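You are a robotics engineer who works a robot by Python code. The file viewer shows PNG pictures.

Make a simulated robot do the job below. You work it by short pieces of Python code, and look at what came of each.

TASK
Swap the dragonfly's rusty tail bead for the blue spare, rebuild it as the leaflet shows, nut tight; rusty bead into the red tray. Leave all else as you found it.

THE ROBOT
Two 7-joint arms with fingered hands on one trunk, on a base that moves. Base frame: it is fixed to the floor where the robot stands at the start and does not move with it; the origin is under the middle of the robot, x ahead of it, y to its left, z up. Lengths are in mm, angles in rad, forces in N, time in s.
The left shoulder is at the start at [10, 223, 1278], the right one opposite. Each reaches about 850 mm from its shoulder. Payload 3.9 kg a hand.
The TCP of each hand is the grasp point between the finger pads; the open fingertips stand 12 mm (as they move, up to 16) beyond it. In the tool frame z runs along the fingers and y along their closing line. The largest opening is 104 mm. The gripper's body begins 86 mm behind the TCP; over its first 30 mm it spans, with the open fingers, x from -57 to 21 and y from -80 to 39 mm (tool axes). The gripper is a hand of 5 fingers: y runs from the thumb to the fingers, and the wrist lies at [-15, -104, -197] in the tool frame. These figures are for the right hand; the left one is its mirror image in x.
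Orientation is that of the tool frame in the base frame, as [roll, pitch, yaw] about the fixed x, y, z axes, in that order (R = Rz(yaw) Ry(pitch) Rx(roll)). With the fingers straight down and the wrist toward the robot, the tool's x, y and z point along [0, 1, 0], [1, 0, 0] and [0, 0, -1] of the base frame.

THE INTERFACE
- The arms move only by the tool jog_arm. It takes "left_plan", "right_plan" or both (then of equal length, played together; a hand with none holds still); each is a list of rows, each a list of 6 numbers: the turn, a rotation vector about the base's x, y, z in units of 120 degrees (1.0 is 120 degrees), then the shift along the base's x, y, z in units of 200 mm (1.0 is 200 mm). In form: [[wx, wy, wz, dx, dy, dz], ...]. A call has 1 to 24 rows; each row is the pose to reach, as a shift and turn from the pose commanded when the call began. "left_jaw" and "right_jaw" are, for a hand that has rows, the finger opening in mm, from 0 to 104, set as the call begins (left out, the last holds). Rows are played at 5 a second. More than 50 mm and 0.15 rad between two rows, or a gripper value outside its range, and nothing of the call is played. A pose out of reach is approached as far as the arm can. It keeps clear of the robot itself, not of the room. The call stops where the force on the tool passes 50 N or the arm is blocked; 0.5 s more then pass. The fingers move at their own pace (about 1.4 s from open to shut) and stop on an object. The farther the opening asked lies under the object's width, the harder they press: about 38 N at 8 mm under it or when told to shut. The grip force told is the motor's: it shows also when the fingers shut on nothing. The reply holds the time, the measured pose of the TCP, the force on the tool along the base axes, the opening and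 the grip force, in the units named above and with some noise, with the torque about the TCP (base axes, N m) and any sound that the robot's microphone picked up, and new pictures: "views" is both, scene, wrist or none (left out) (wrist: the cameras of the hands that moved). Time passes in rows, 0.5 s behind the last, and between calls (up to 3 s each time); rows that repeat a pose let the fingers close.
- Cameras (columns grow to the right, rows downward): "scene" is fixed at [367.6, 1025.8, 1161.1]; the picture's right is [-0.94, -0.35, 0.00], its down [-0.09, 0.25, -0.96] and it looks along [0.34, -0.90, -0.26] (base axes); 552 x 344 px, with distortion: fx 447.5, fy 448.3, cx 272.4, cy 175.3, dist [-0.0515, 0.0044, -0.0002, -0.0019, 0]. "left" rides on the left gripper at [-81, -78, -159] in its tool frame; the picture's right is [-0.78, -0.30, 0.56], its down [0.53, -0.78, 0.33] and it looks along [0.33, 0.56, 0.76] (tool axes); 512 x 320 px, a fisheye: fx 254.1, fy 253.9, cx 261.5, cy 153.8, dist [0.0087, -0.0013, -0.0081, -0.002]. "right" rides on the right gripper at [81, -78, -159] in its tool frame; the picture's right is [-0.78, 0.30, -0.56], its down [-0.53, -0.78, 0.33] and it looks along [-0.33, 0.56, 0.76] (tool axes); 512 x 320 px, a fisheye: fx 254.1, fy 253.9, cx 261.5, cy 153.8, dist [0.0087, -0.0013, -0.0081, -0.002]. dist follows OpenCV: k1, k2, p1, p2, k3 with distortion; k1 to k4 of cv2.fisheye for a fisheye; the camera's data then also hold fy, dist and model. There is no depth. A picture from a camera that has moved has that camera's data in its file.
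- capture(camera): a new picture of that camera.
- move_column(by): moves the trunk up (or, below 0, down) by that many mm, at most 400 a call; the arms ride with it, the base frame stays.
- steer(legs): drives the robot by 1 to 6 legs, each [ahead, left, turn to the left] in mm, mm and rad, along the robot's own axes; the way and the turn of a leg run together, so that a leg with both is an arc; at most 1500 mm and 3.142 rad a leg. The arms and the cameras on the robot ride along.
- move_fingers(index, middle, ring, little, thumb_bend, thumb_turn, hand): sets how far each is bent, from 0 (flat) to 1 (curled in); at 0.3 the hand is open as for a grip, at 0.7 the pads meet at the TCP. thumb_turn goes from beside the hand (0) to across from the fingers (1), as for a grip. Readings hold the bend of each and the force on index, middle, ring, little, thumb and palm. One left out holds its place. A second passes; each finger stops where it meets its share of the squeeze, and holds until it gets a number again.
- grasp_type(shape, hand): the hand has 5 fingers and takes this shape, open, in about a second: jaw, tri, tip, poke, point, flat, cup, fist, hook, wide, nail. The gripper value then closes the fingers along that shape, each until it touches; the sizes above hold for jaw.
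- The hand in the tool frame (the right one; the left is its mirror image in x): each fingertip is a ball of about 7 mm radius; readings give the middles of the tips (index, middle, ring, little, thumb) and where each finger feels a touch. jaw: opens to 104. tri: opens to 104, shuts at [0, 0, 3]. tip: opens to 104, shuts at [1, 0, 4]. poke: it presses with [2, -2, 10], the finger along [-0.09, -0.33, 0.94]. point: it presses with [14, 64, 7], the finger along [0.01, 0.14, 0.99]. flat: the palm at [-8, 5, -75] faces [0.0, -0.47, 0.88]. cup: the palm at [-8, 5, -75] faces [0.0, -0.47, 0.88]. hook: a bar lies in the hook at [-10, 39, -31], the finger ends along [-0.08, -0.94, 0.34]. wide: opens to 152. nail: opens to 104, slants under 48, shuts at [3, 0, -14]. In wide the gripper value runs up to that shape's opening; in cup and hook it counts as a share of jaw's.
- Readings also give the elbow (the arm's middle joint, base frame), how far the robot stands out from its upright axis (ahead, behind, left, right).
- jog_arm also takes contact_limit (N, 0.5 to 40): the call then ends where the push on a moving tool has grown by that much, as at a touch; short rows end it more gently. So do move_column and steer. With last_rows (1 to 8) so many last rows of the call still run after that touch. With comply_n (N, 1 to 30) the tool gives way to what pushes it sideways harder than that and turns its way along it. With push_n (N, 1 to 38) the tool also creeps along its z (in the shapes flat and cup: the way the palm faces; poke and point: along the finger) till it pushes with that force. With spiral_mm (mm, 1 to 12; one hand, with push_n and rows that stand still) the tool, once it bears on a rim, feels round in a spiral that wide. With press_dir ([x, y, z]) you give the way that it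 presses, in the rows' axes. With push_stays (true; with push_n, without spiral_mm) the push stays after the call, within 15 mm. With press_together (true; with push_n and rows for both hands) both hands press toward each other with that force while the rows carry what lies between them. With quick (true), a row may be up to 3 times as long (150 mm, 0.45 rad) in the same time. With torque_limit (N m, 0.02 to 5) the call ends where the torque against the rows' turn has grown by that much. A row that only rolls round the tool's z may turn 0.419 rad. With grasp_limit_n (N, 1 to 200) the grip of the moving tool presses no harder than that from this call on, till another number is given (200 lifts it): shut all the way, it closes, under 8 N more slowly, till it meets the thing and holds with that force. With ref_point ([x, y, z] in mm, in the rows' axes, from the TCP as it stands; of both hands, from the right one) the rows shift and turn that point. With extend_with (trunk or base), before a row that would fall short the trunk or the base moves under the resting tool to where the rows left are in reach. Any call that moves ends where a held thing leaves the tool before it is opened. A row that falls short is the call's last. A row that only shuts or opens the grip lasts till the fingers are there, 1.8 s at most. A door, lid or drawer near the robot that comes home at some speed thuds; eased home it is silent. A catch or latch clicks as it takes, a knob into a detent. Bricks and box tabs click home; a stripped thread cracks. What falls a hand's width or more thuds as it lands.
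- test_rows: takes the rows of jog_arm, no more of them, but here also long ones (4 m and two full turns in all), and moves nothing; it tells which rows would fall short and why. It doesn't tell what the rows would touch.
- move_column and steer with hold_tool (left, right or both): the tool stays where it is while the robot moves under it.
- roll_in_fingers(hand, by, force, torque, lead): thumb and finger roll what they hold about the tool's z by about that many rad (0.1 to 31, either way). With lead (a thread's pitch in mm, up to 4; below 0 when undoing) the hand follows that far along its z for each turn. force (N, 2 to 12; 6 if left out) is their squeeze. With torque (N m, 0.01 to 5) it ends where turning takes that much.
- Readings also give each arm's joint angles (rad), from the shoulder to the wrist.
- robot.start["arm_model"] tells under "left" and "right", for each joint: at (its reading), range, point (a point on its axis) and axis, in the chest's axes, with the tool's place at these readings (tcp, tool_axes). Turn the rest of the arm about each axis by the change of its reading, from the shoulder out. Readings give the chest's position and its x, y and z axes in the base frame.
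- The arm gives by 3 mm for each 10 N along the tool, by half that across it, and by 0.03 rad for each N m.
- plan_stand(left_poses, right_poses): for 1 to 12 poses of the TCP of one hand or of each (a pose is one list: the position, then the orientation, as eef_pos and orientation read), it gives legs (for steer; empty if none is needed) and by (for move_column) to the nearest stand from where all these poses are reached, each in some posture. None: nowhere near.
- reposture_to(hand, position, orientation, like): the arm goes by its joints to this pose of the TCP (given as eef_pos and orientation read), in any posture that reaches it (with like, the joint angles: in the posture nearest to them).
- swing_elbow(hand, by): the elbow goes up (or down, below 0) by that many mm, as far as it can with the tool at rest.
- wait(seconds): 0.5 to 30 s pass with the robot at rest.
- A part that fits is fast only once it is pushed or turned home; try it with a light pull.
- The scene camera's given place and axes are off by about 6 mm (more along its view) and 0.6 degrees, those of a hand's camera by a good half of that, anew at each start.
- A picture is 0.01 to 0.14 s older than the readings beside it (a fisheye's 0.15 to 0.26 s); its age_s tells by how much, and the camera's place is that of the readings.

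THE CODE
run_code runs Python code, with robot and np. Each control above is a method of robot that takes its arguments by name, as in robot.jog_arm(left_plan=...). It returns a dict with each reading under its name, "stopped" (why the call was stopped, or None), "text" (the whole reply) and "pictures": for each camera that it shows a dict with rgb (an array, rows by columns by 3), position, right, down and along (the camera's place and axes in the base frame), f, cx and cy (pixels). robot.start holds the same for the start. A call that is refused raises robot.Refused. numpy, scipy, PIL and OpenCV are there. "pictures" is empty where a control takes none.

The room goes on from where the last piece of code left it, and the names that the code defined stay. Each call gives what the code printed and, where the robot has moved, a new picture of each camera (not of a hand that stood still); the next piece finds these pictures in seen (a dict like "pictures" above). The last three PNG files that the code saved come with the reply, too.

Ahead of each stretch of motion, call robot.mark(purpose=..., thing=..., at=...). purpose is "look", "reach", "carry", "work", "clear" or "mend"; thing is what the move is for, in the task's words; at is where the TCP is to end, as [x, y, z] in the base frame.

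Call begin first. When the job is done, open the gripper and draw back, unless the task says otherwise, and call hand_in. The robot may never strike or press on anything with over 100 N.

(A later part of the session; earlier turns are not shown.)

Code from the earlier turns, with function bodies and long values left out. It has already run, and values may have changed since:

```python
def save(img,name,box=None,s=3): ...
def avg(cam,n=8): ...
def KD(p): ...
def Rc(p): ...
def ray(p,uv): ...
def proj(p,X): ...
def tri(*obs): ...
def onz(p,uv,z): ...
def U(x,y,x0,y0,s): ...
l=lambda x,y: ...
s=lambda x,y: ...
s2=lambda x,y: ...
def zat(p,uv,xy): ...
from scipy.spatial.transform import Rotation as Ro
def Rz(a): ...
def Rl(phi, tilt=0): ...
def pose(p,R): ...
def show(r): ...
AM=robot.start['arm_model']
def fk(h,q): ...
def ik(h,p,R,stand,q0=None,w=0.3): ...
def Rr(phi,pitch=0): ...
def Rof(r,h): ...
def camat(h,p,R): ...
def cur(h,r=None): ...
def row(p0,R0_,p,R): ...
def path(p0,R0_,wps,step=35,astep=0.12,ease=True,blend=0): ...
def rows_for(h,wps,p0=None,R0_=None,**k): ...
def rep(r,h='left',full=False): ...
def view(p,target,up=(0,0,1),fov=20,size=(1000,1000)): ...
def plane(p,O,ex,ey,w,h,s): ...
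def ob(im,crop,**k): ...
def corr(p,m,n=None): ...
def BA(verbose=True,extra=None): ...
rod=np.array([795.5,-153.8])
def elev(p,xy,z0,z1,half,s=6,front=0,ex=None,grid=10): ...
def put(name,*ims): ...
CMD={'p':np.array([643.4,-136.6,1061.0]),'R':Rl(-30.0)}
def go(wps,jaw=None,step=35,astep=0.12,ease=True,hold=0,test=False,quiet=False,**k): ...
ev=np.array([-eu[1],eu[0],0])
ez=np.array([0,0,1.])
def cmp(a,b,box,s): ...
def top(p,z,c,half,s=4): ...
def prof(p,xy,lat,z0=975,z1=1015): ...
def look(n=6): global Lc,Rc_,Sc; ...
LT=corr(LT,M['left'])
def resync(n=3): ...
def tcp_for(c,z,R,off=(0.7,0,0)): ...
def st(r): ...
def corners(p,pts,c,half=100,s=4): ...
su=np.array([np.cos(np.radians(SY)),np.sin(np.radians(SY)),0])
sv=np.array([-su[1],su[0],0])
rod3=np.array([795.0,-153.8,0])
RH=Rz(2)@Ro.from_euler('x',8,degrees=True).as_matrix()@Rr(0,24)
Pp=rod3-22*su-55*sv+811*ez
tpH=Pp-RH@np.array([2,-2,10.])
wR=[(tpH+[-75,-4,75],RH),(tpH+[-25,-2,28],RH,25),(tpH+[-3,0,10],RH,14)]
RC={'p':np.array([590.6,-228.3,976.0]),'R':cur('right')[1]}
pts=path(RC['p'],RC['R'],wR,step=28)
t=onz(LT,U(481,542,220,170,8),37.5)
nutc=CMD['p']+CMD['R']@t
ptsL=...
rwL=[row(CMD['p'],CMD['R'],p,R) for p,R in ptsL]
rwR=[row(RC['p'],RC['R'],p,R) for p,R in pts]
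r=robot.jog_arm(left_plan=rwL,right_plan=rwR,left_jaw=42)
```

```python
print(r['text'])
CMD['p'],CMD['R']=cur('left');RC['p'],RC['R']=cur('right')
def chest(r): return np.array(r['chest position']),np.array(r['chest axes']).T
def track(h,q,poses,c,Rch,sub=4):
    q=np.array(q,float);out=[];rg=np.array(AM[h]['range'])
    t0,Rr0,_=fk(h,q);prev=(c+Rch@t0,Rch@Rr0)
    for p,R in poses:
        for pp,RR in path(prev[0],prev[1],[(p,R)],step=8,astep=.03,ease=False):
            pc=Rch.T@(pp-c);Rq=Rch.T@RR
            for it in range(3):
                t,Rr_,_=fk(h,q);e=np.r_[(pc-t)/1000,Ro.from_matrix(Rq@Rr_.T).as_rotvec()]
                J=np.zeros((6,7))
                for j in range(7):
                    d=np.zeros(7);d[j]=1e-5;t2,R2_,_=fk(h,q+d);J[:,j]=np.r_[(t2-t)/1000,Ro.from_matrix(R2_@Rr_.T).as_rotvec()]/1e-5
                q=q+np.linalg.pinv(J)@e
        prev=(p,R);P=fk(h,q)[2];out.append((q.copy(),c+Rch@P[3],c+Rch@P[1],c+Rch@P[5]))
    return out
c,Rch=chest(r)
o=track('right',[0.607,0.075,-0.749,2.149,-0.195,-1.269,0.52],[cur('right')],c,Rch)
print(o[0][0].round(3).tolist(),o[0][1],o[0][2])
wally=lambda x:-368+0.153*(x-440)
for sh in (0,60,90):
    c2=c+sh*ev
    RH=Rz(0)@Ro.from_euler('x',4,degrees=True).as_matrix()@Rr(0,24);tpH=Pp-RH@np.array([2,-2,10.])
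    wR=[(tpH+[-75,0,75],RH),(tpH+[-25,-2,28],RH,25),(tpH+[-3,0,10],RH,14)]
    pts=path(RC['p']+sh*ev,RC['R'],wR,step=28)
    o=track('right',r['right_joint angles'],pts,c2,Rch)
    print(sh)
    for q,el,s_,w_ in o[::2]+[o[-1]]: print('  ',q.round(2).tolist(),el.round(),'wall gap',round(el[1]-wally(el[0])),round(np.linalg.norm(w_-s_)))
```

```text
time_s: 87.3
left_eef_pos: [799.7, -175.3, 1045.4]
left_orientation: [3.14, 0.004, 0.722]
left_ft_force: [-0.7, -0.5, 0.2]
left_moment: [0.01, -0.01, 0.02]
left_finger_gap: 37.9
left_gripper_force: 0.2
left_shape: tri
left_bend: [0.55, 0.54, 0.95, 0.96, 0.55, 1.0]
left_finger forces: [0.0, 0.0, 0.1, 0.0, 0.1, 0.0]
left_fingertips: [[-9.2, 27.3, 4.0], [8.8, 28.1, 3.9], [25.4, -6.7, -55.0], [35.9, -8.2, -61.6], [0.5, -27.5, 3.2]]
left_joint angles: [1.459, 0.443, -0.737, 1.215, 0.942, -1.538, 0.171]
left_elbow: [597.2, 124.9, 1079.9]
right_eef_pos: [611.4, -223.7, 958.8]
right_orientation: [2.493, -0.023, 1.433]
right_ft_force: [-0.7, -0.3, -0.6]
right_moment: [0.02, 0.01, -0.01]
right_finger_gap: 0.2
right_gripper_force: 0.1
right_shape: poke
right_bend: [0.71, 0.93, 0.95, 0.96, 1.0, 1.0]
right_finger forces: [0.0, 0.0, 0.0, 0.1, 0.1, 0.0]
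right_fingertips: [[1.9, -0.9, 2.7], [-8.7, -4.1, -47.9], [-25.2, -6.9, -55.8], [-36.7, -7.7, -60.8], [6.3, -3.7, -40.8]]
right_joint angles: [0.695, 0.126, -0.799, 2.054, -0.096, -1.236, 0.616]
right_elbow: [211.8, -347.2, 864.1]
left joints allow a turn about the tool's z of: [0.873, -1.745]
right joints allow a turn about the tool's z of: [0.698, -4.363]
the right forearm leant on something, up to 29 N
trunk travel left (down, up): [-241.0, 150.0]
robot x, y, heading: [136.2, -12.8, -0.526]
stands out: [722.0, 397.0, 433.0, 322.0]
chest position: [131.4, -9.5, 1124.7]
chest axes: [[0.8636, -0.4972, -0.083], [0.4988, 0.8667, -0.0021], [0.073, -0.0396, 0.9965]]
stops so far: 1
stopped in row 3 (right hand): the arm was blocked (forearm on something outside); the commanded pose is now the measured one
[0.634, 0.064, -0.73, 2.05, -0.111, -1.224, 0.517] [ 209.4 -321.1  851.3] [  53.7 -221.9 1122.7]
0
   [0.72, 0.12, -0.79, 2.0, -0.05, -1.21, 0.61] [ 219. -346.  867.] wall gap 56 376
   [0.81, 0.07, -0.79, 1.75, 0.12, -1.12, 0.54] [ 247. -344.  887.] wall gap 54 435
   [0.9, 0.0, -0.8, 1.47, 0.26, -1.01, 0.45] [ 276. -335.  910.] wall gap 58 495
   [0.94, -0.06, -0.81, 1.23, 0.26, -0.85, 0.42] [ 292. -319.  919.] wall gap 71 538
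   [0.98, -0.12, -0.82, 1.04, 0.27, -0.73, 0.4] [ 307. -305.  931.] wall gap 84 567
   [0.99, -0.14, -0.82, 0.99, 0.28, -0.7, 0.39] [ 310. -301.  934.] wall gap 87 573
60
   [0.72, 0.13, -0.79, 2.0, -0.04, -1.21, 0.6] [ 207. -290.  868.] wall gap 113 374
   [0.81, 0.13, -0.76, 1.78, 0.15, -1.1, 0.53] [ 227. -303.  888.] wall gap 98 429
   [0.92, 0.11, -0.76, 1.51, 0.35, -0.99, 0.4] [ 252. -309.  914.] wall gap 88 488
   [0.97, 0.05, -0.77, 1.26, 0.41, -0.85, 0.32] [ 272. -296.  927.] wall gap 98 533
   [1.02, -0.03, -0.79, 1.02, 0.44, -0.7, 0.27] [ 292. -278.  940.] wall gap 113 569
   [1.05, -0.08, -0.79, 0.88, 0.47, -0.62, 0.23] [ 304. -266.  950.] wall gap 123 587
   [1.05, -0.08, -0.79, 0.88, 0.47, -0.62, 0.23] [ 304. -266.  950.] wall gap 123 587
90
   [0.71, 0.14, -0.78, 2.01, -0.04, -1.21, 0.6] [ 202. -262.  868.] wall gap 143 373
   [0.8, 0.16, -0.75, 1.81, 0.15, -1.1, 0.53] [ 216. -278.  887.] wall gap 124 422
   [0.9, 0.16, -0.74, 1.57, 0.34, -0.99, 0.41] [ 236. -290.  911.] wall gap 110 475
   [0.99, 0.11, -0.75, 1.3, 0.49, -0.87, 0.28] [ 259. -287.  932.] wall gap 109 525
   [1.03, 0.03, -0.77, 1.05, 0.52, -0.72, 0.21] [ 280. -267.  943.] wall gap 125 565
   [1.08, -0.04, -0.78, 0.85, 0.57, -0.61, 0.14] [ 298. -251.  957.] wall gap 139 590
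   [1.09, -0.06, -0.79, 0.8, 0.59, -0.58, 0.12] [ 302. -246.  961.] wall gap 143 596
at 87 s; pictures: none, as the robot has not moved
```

```python
robot.mark(purpose="mend",thing="right elbow clear of the wall",at=list(RC['p']+65*ev))
r=robot.steer(legs=[[-41,51,0]]);rep(r,'left');rep(r,'right');print(r['right_elbow'],r['robot x, y, heading'],r['chest position'])
CMD['p'],CMD['R']=cur('left');RC['p'],RC['R']=cur('right')
def goR(wps,left=None,jaw=None,step=28,**k):
    pts=path(RC['p'],RC['R'],wps,step=step)
    if left:
        pl=path(CMD['p'],CMD['R'],left,astep=0.08,step=18)
        while len(pl)<len(pts): pl.append(pl[-1])
        while len(pts)<len(pl): pts.append(pts[-1])
        k['left_plan']=[row(CMD['p'],CMD['R'],p,R) for p,R in pl]
        if jaw is not None: k['left_jaw']=jaw
    rw=[row(RC['p'],RC['R'],p,R) for p,R in pts]
    t=robot.test_rows(right_plan=rw,**({'left_plan':k['left_plan']} if left else {}))['text']
    if not t.startswith('every row'): print(t);return
    r=robot.jog_arm(right_plan=rw,**k)
    if left: rep(r,'left')
    rep(r,'right');el=r['right_elbow'];print('elbow',el,'wall gap',round(el[1]-wally(el[0])),r['right_joint angles'])
    if r['stopped']:
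        RC['p'],RC['R']=cur('right')
        if left: CMD['p'],CMD['R']=cur('left')
    else:
        RC['p'],RC['R']=pts[-1]
        if left: CMD['p'],CMD['R']=pl[-1]
    return r
```

```text
t 89.0 stop None | left [788.3, -111.5, 1044.8] [-180.     0.2   41.4] F [0.5, 0.3, -0.5] M [0.0, -0.01, 0.01] gap 41.3 grip 0.2 ff [0.0, 0.0, 0.1, 0.0, 0.0, 0.0]
    ['the right forearm leant on something, up to 11 N', 'stops so far: 1']
t 89.0 stop None | right [601.2, -159.5, 958.7] [142.8  -1.4  82.2] F [-0.5, 0.5, 0.1] M [0.01, 0.0, 0.01] gap 0.2 grip 0.0 ff [0.0, 0.0, 0.0, 0.0, 0.0, 0.0]
    ['the right forearm leant on something, up to 11 N', 'stops so far: 1']
[200.1, -279.6, 863.2] [126.5, 53.3, -0.519] [122.2, 53.2, 1125.2]
at 89 s; pictures: scene, right, left
```

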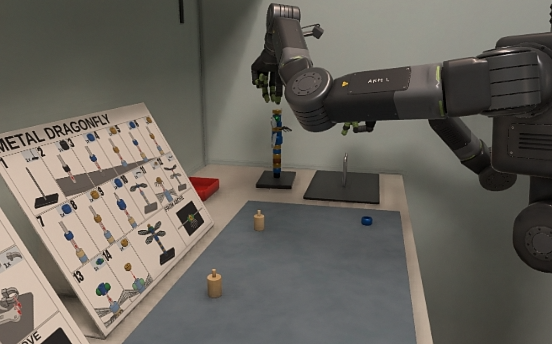

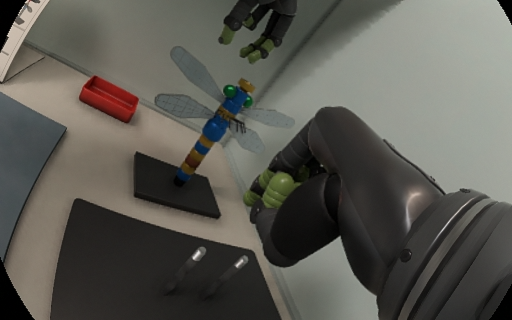

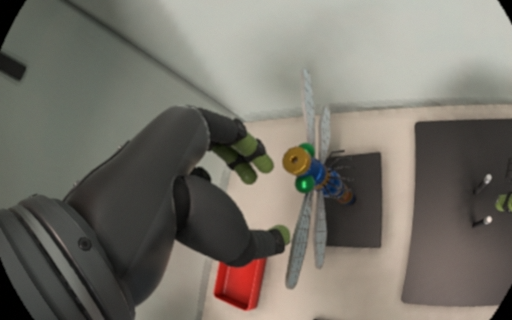

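```python
look();save(Lc['rgb'],'b.png',(240,100,370,230),8)
RH=Rz(0)@Ro.from_euler('x',4,degrees=True).as_matrix()@Rr(0,24);tpH=Pp-RH@np.array([2,-2,10.])
robot.mark(purpose="reach",thing="dragonfly's base plate (to hold it down)",at=list(tpH))
r=goR([(np.array([700,-185,895.]),RH)],left=[(tcp_for(nutc,1040,Rl(-65),(0.3,-0.7,0)),Rl(-65)),(tcp_for(nutc,1025,Rl(-72),(0.3,-0.7,0)),Rl(-72))],step=20)
print(CMD['p'],r['left_joint angles'])
```

```text
t 91.6 stop None | left [797.5, -153.7, 1023.9] [180.    0.2  17.9] F [-0.2, -0.1, -0.5] M [-0.04, 0.02, -0.01] gap 41.3 grip 0.0 ff [0.1, 0.0, 0.0, 0.0, 0.0, 0.0]
    ["left joints allow a turn about the tool's z of: [0.349, -1.92]", "right joints allow a turn about the tool's z of: [1.222, -1.745]", 'stops so far: 1']
t 91.6 stop None | right [700.1, -183.5, 895.7] [155.9  -4.   90. ] F [-0.6, -0.3, 0.5] M [-0.01, 0.01, 0.01] gap 0.2 grip 0.1 ff [0.1, 0.0, 0.1, 0.1, 0.0, 0.1]
    ["left joints allow a turn about the tool's z of: [0.349, -1.92]", "right joints allow a turn about the tool's z of: [1.222, -1.745]", 'stops so far: 1']
elbow [259.7, -315.7, 930.7] wall gap 80 [0.979, 0.131, -0.887, 1.497, 0.367, -0.976, 0.529]
[ 797.4 -153.2 1025. ] [1.517, 0.305, -0.71, 0.853, 1.124, -1.454, -0.379]
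at 92 s; pictures: scene, right, left, b.png
```

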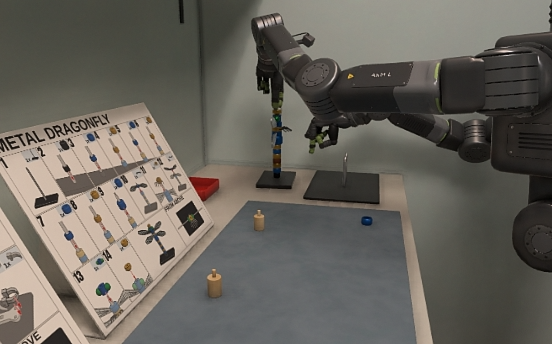

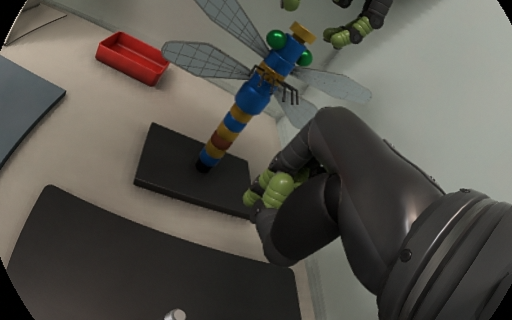

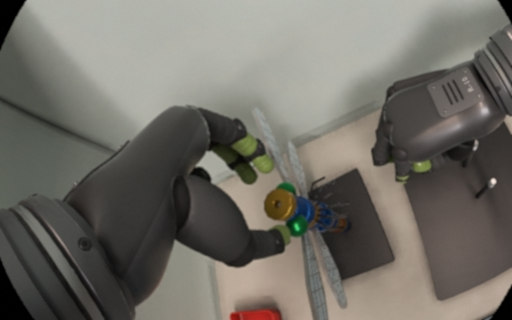

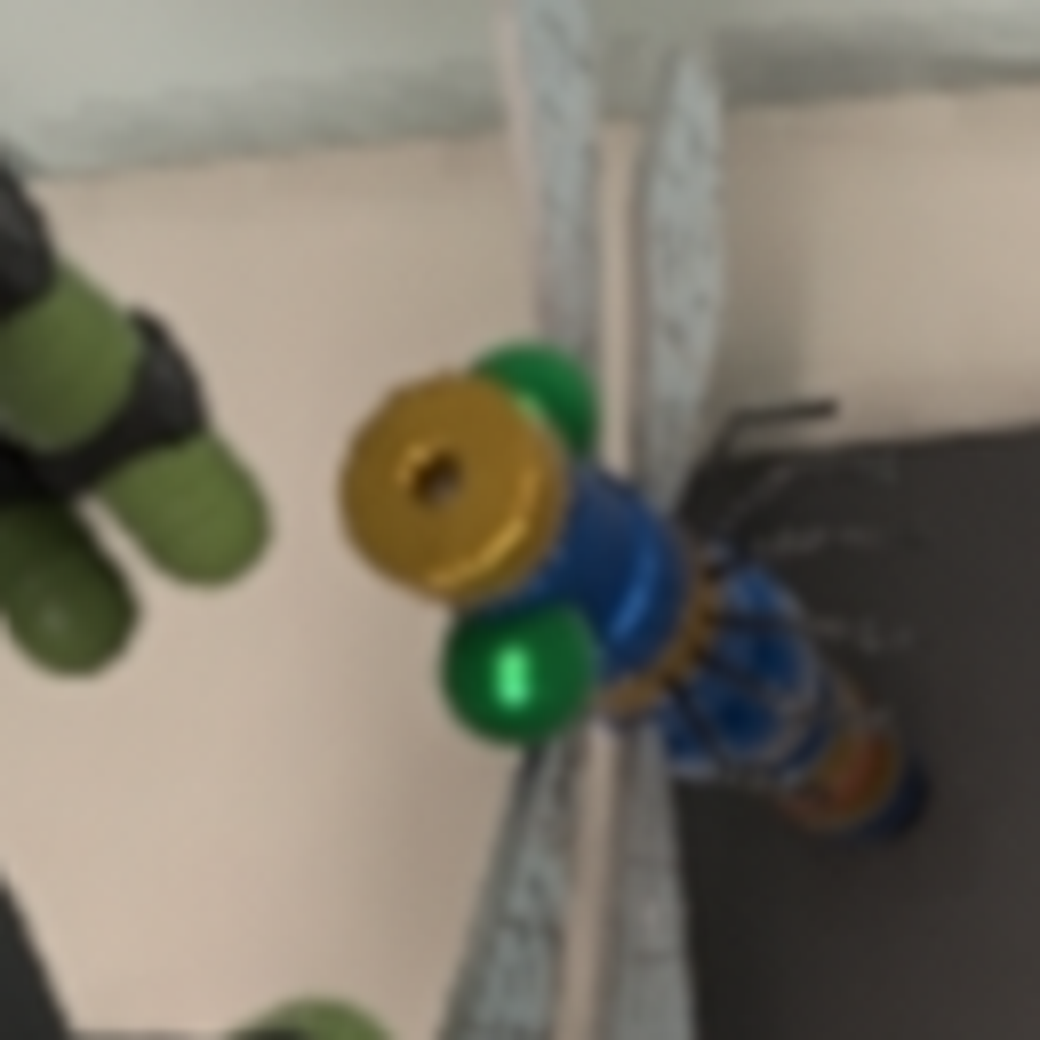

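```python
r=robot.swing_elbow(hand='right',by=-40);rep(r,'right');el=r['right_elbow'];print(el,round(el[1]-wally(el[0])))
if el[1]-wally(el[0])>95:
    r=goR([(tpH+[-40,4,32],RH,25),(tpH+[-3,0,9],RH,14)]);print(RC['p'])
look()
save(Lc['rgb'],'b.png',(200,130,330,260),8)
save(Sc['rgb'],'a.png',(240,80,420,210),7)
```

```text
t 92.7 stop None | right [699.2, -183.1, 895.1] [156.2  -4.   89.8] F [0.0, 0.8, -0.2] M [-0.03, -0.02, -0.02] gap 0.2 grip 0.0 ff [0.0, 0.1, 0.0, 0.0, 0.0, 0.0]
    ['stops so far: 1']
[255.4, -245.4, 891.0] 151
t 94.5 stop None | right [780.9, -214.3, 830.2] [156.1  -3.9  89.8] F [-0.1, -0.6, 0.3] M [0.0, 0.0, 0.03] gap 0.2 grip 0.1 ff [0.0, 0.0, 0.0, 0.0, 0.0, 0.0]
    ["right joints allow a turn about the tool's z of: [1.047, -0.175]", 'stops so far: 1']
elbow [299.5, -275.5, 956.6] wall gap 114 [1.086, -0.04, -0.904, 0.89, 0.503, -0.597, 0.314]
[ 781.  -215.1  829.8]
at 94 s; pictures: scene, right, b.png, a.png
```

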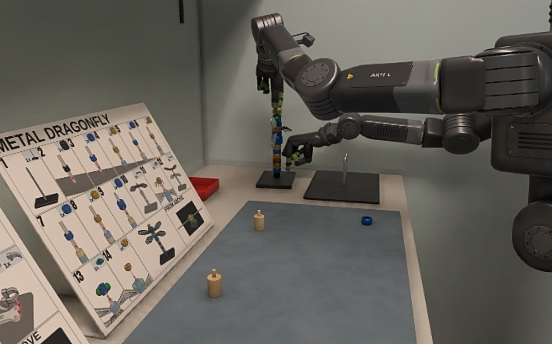

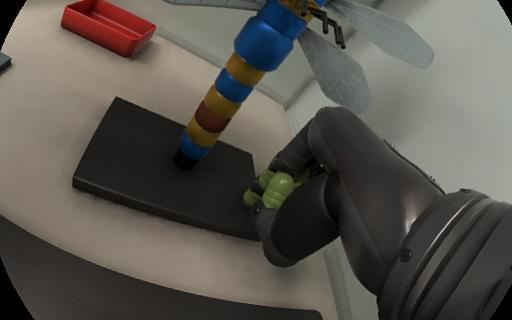

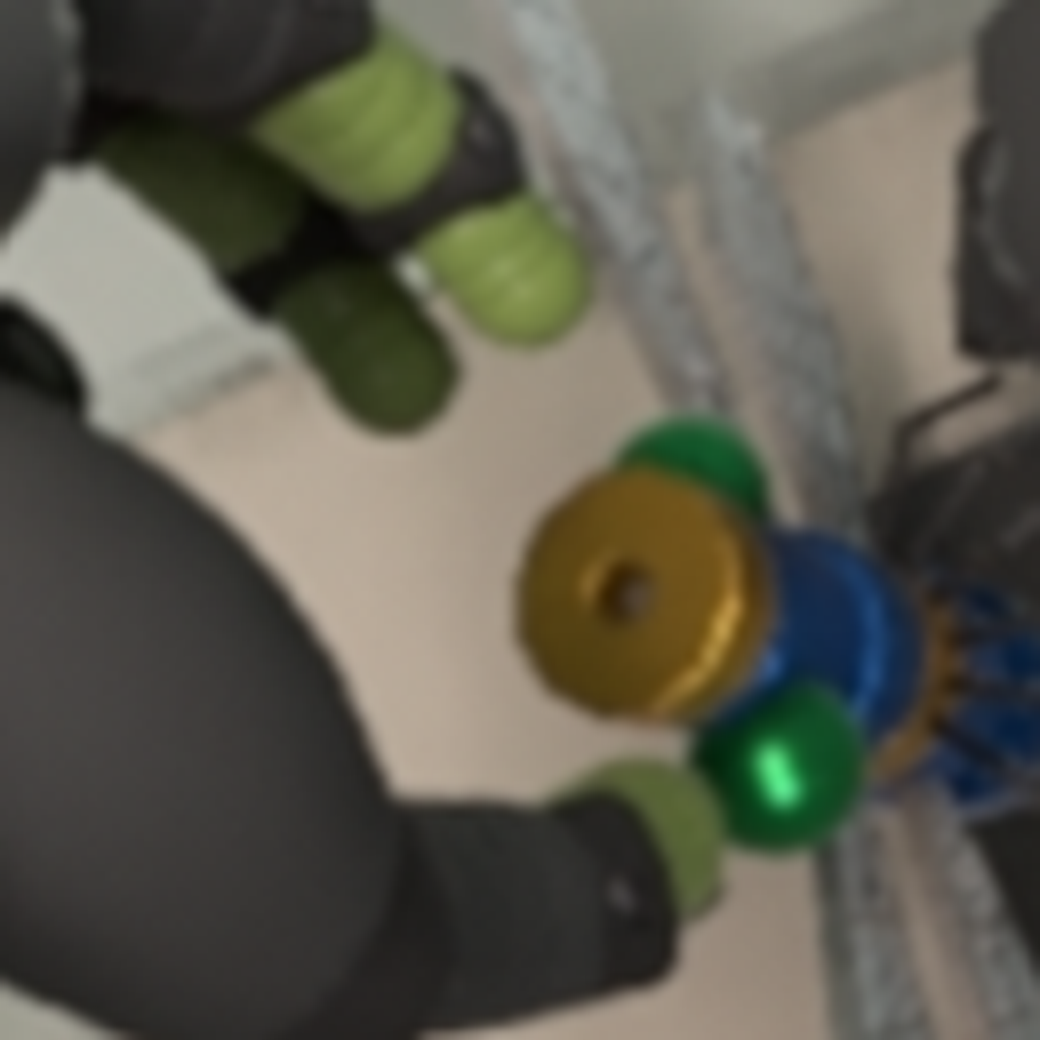

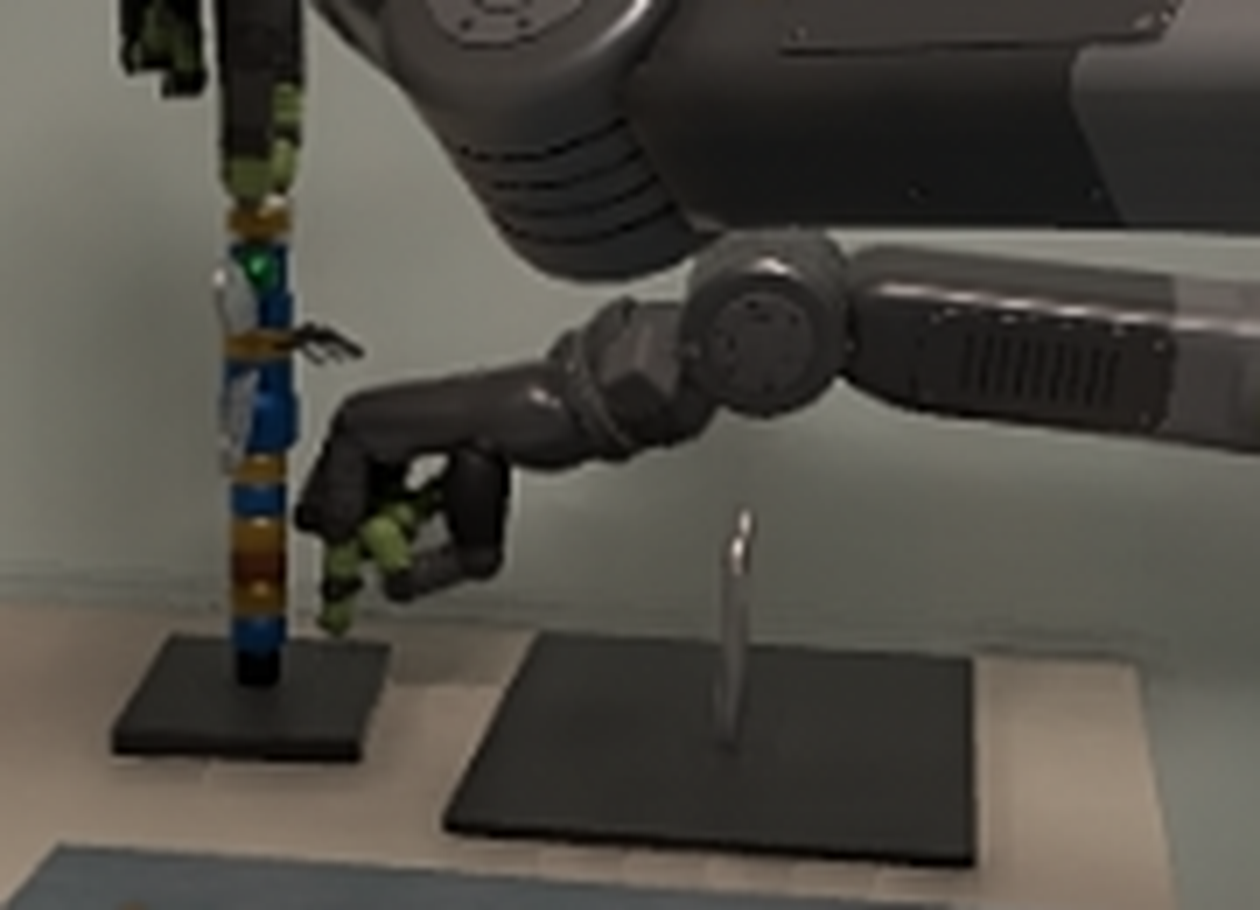

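```python
robot.mark(purpose="work",thing="dragonfly's base plate (hold it down)",at=list(tpH))
r=robot.jog_arm(right_plan=[[0,0,0,0.005,0,0]]*10,push_n=25,press_dir=[0,0,-1],push_stays=True)
rep(r,'right');print(r['right_fingertips'],r.get('right_touch'),r['right_elbow'],r['left_eef_pos'])
look()
save(Lc['rgb'],'b.png',(200,130,330,260),8)
save(Sc['rgb'],'a.png',(240,80,420,210),7)
```

```text
t 96.9 stop None | right [782.8, -212.4, 821.6] [154.2  -4.2  90.2] F [-8.0, -2.4, 25.7] M [0.04, -0.1, 0.0] gap 0.2 grip 0.1 ff [25.3, 0.0, 0.0, 0.1, 0.0, 0.0]
    ["right joints allow a turn about the tool's z of: [0.873, -0.175]", 'stops so far: 1']
[[1.5, -0.3, 3.3], [-8.7, -4.1, -47.9], [-25.2, -6.9, -55.8], [-36.7, -7.7, -60.8], [6.3, -3.7, -40.8]] [[2.1, 1.7, 9.7], None, None, None, None] [303.9, -269.2, 956.8] [795.2, -151.7, 1026.4]
at 97 s; pictures: scene, right, left, b.png, a.png
```

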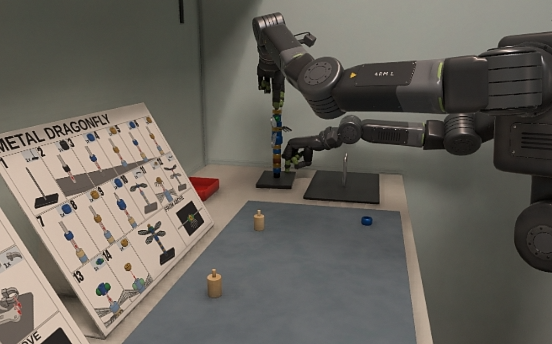

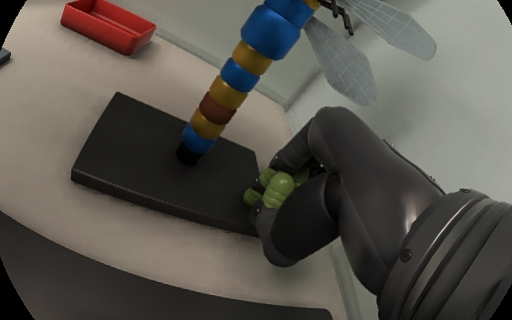

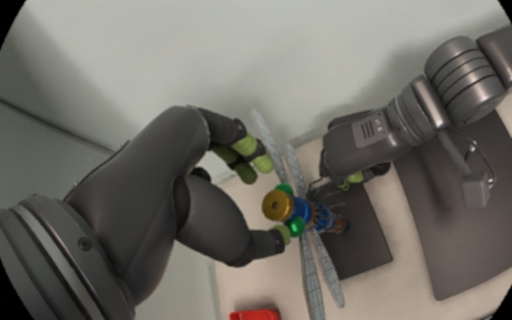

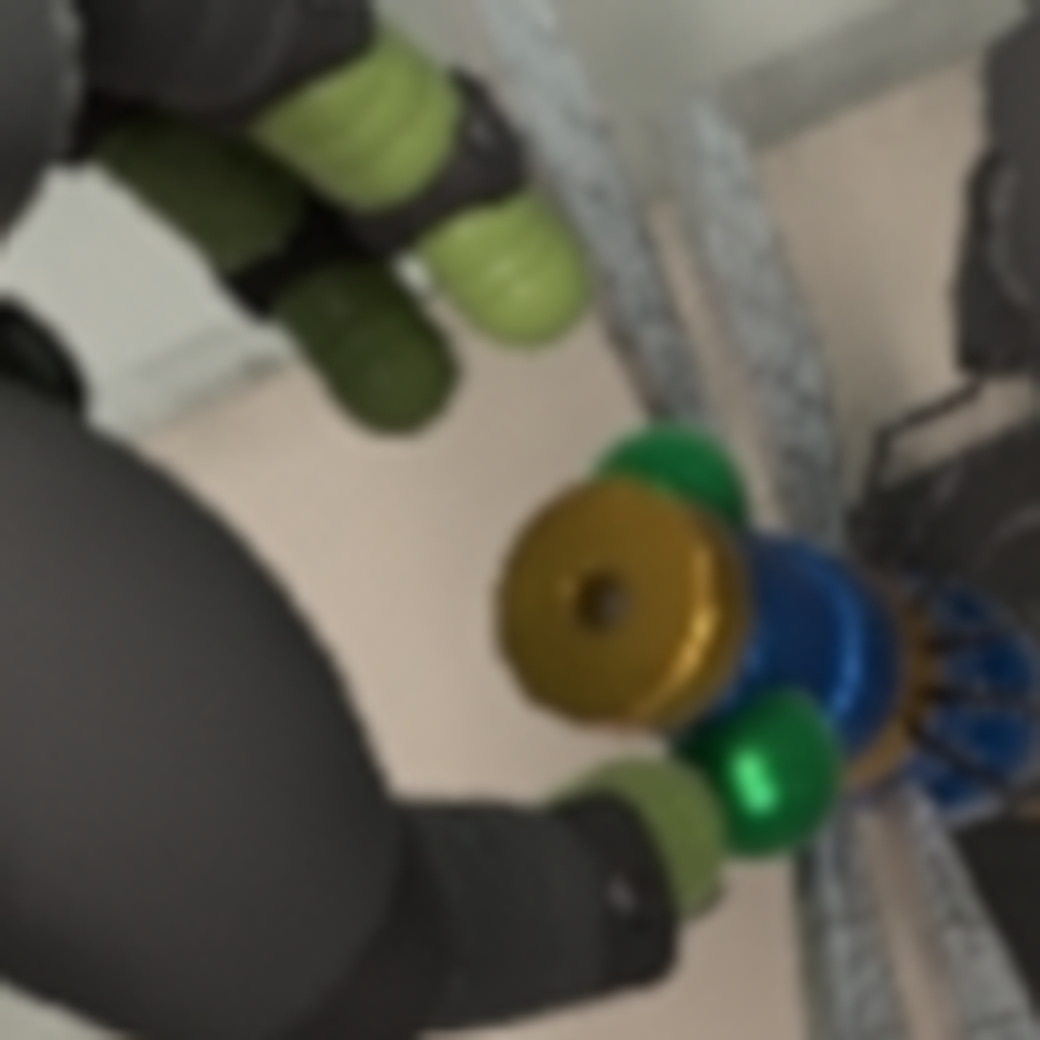

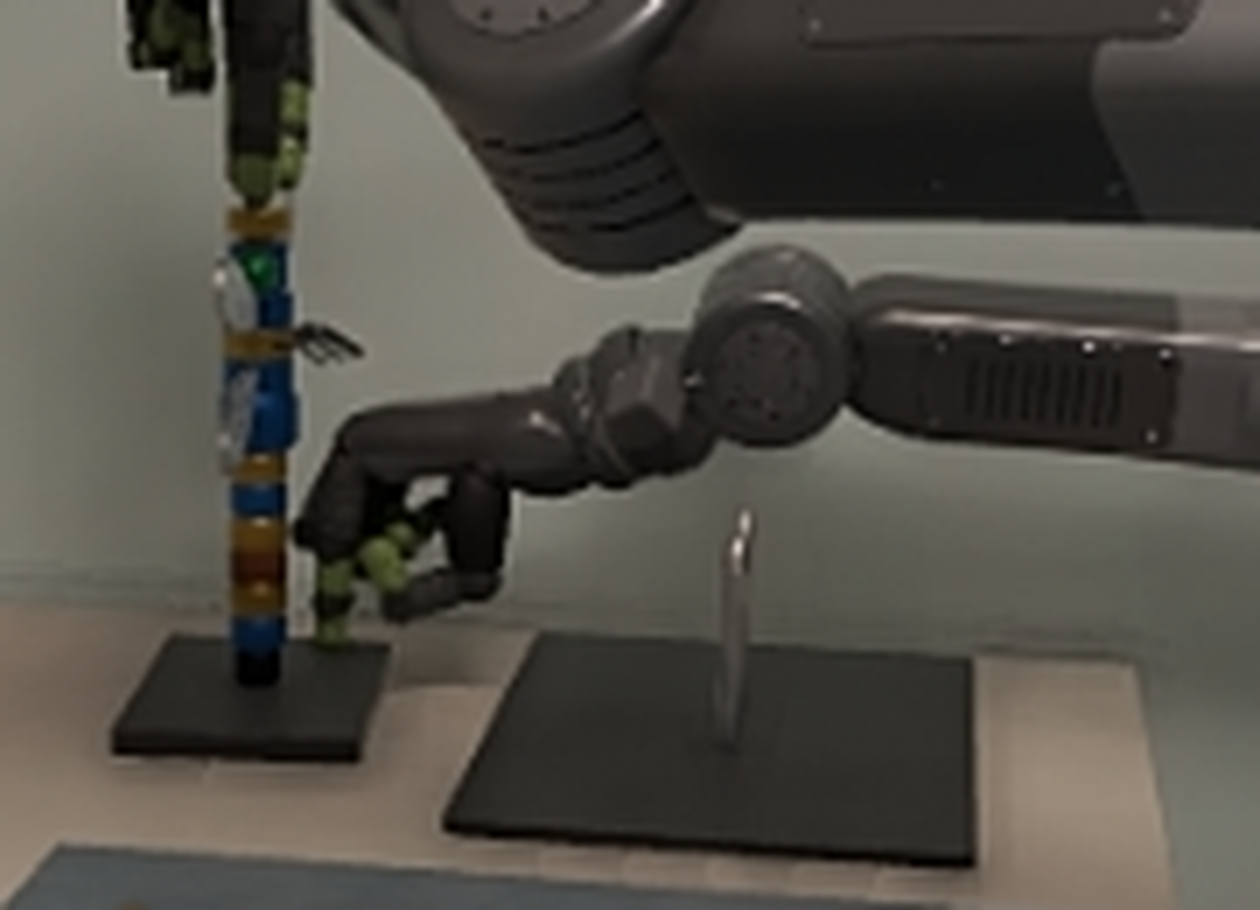

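```python
CMD['p']=np.array([795.3,-152.2,1026.2])
t=onz(LT,U(600,602,200,130,8),16.5);nutc=CMD['p']+CMD['R']@t;print(t,nutc)
OFF=(0.3,-0.8,0)
robot.mark(purpose="reach",thing="nut",at=list(tcp_for(nutc,1009,Rl(-72),OFF)))
r=go([(tcp_for(nutc,1009,Rl(-72),OFF),Rl(-72),8)],jaw=36)
robot.mark(purpose="work",thing="nut (unscrew)",at=list(CMD['p']))
r=go([(CMD['p'],CMD['R'])],jaw=0,grasp_limit_n=18,hold=2);st(r);print(r['right_ft_force'])
look()
save(Lc['rgb'],'b.png',(200,130,330,260),8)
put('a.png',elev(Sc,rod,960,1060,55,s=8))
Sa,La,Ra=Sc,Lc,Rc_
```

```text
[ 1.2 -0.2 16.5] [ 796.4 -151.7 1009.7]
t 98.9 stop None cmd [ 796.4 -152.5 1009. ] err [ 1.7 -0.6 -0.9] [-1.  2. -2.] F [0.0, -0.7, 0.3] gap 37.5 grip 0.0 ff [0.1, 0.0, 0.0, 0.0, 0.0, 0.1]
    ['stops so far: 1']
t 101.2 stop None cmd [ 796.4 -152.5 1009. ] err [ 4.2 -2.1 -2. ] [-2.  1. -3.] F [1.3, -1.7, 0.2] gap 16.1 grip 12.4 ff [7.0, 6.4, 0.0, 0.0, 9.6, 0.0]
    ['stops so far: 1']
   M [0.0, -0.01, -0.07] tips [[-7.9, 13.3, 4.3], [9.5, 10.0, 3.2], [-0.2, -20.6, 2.9]] touch [[-7.3, 8.4, 4.0], [5.1, 7.1, 4.3], None, None, [-2.3, -15.9, 2.4]]
[-2.9, -1.9, 23.2]
at 101 s; pictures: scene, left, b.png, a.png
```

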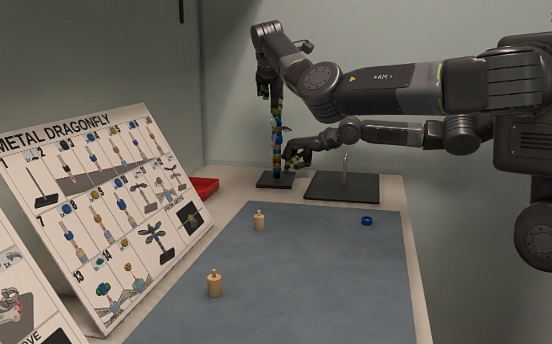

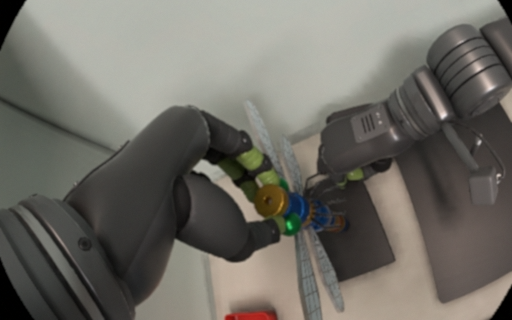

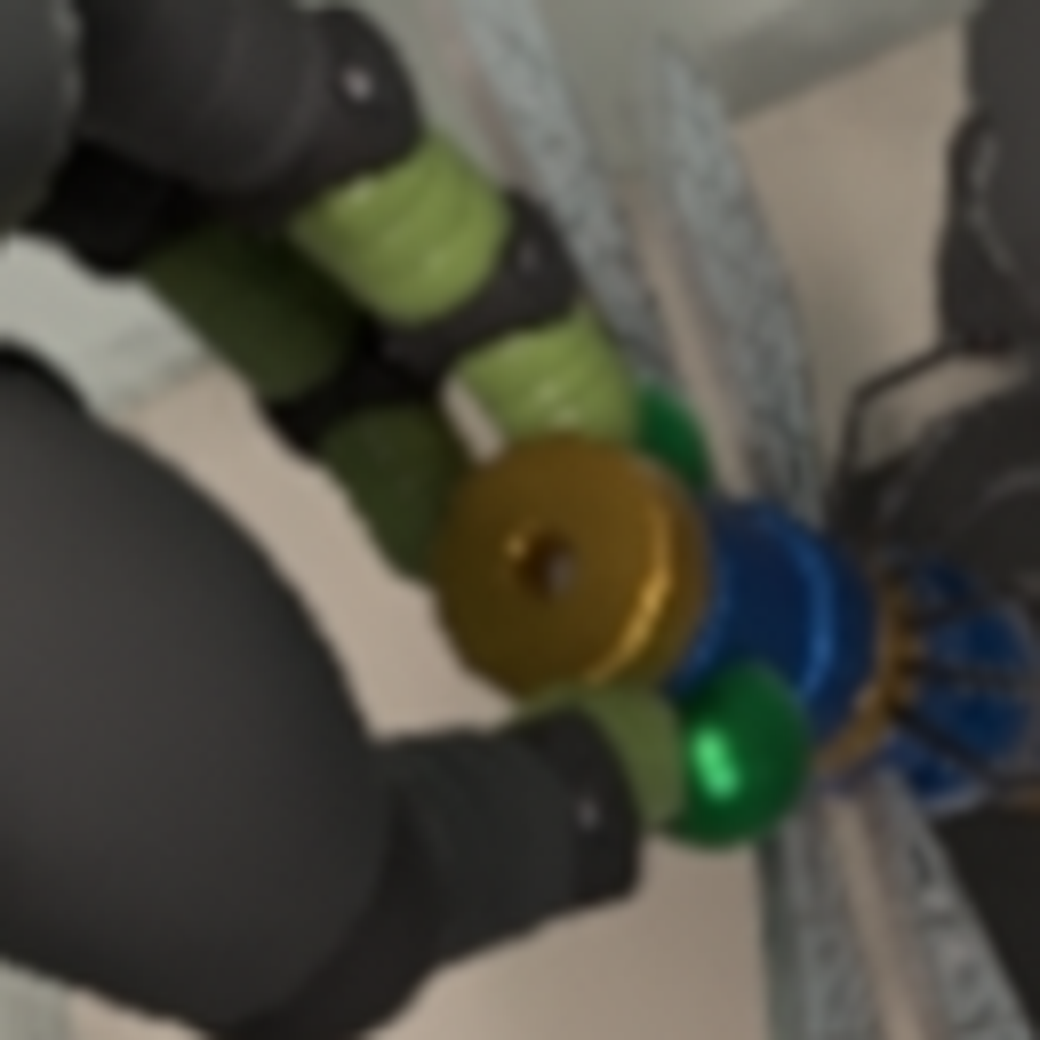

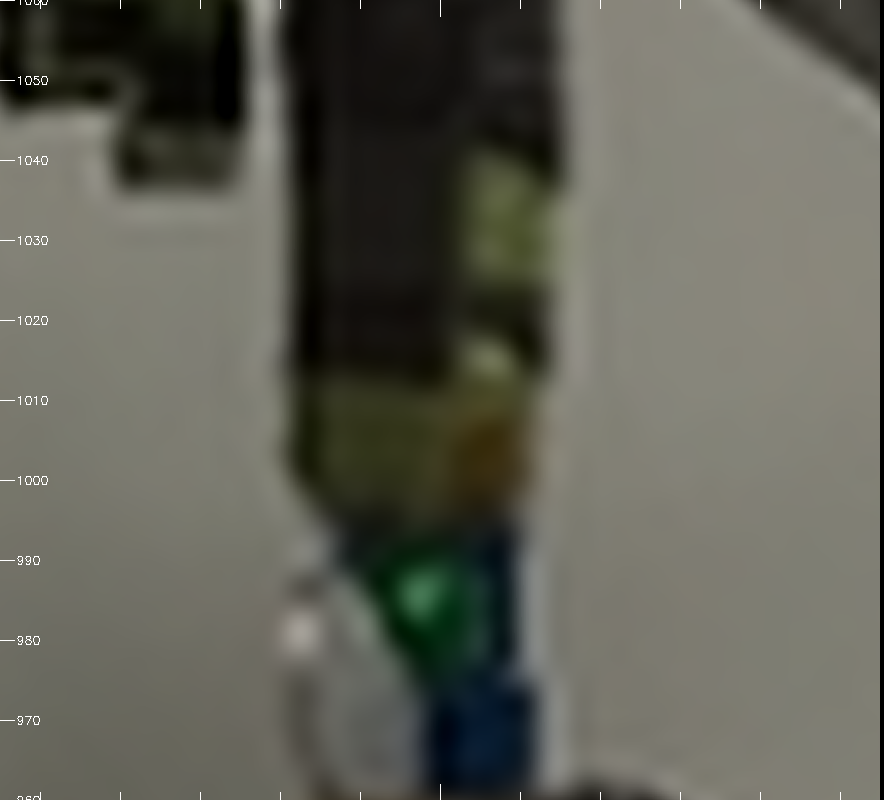

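```python
CMD['p']=CMD['p']+np.array([3.9,-2.0,-1.8])
t=onz(LT,U(545,567,200,130,8),-2.3);print(t)
nutc=CMD['p']+CMD['R']@np.array([-2.9,-2.6,0]);print(nutc)
OFF=(0.0,-1.0,0)
robot.mark(purpose="mend",thing="nut (centre the grip)",at=list(tcp_for(nutc,1008.8,Rl(-72),OFF)))
r=go([(CMD['p'],CMD['R']),(tcp_for(nutc,1008.8,Rl(-72),OFF),Rl(-72),2)],jaw=34,hold=3);print(r['right_ft_force'],r['chest position'],r['chest axes'])
look()
save(Lc['rgb'],'b.png',(200,130,330,260),8)
```

```text
[-3.6 -2.7 -2.3]
[ 796.7 -152.9 1007.2]
t 103.5 stop None cmd [ 797.  -153.9 1008.8] err [0.2 0.6 1. ] [-1.  2. -2.] F [1.9, -0.1, 0.1] gap 34.2 grip 0.0 ff [0.0, 0.1, 0.0, 0.0, 0.0, 0.1]
    ['stops so far: 1']
[-2.4, -2.0, 25.7] [119.6, 54.1, 1126.3] [[0.8637, -0.4976, -0.0805], [0.4992, 0.8665, -0.0001], [0.0698, -0.0401, 0.9968]]
at 104 s; pictures: scene, left, b.png
```

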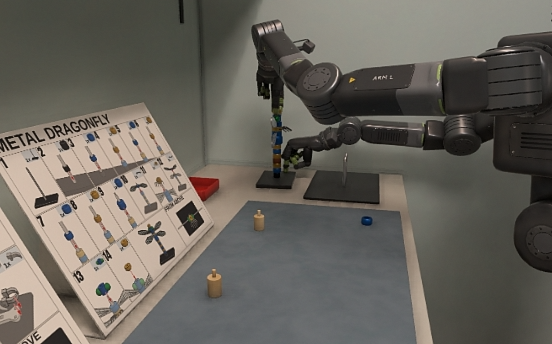

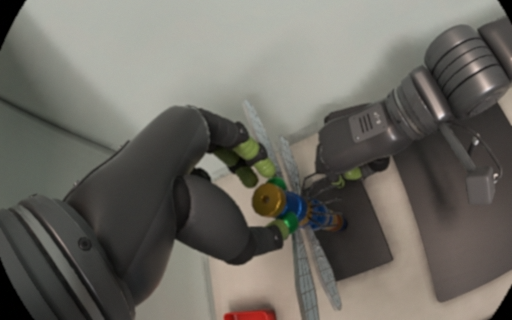

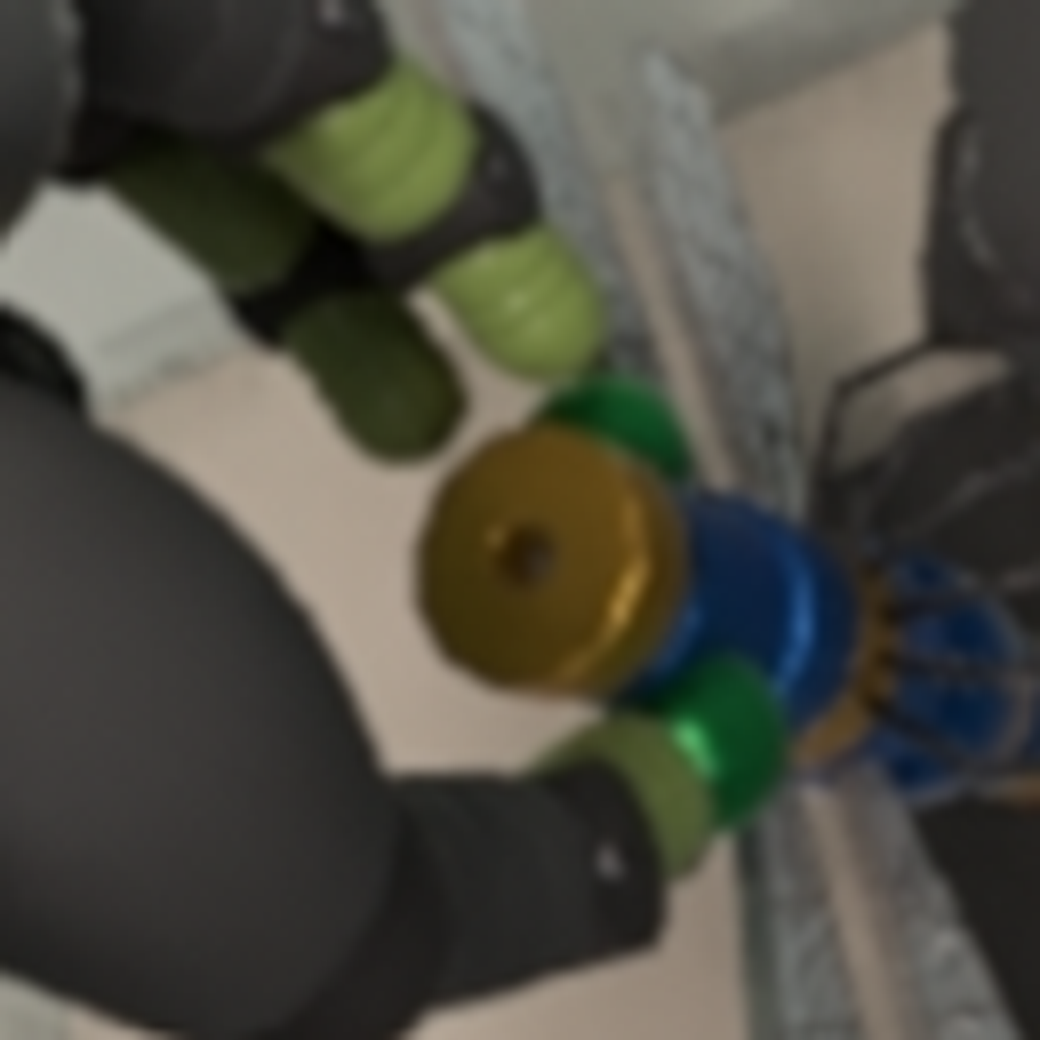

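```python
print(onz(LT,U(490,563,200,130,8),-2.4))
t=onz(LT,U(527,553,200,130,8),-0.3);nutc=CMD['p']+CMD['R']@t;print(t,nutc)
OFF=(0.0,-0.8,0)
robot.mark(purpose="work",thing="nut (unscrew)",at=list(tcp_for(nutc,1008.3,Rl(-72),OFF)))
r=go([(tcp_for(nutc,1008.3,Rl(-72),OFF),Rl(-72))],jaw=0,grasp_limit_n=18,hold=7);st(r)
if min(r['left_finger forces'][i] for i in (0,1,4))>3:
    r=go([(tcp_for(nutc,1008.4,Rl(-52),OFF),Rl(-52))],astep=0.05,torque_limit=0.6,hold=3);st(r);print(r['right_ft_force'])
look()
save(Lc['rgb'],'b.png',(200,130,330,260),8)
put('a.png',*cmp(Sa['rgb'],Sc['rgb'],(250,100,305,195),10))
```

```text
[ 1.5  0.4 -2.4]
[-1.4  0.4 -0.3] [ 795.9 -154.7 1009.1]
t 105.6 stop None cmd [ 796.1 -155.5 1008.3] err [0.3 0.9 0.5] [-2.  4. -2.] F [-1.2, -1.6, -1.3] gap 14.1 grip 18.1 ff [9.1, 8.0, 0.0, 0.0, 15.5, 0.1]
    ['stops so far: 1']
   M [-0.02, 0.04, 0.04] tips [[-9.3, 10.7, 4.1], [9.1, 11.9, 3.2], [-0.8, -19.4, 2.7]] touch [[-7.0, 6.8, 3.9], [7.5, 8.4, 3.0], None, None, [1.7, -15.8, 2.9]]
t 108.4 stop None cmd [ 796.3 -155.3 1008.4] err [-0.3  0.7  0.3] [-3. -2. -3.] F [-2.3, -1.5, -0.8] gap 14.1 grip 17.7 ff [12.5, 7.9, 0.0, 0.0, 15.1, 0.1]
    ['stops so far: 1']
   M [-0.03, 0.02, -0.1] tips [[-9.2, 9.1, 4.2], [10.8, 12.9, 4.1], [2.3, -19.2, 1.6]] touch [[-5.6, 6.2, 4.0], [6.8, 8.4, 2.2], None, None, [2.5, -13.8, 1.3]]
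[-0.7, -1.0, 23.5]
at 108 s; pictures: scene, left, b.png, a.png
```

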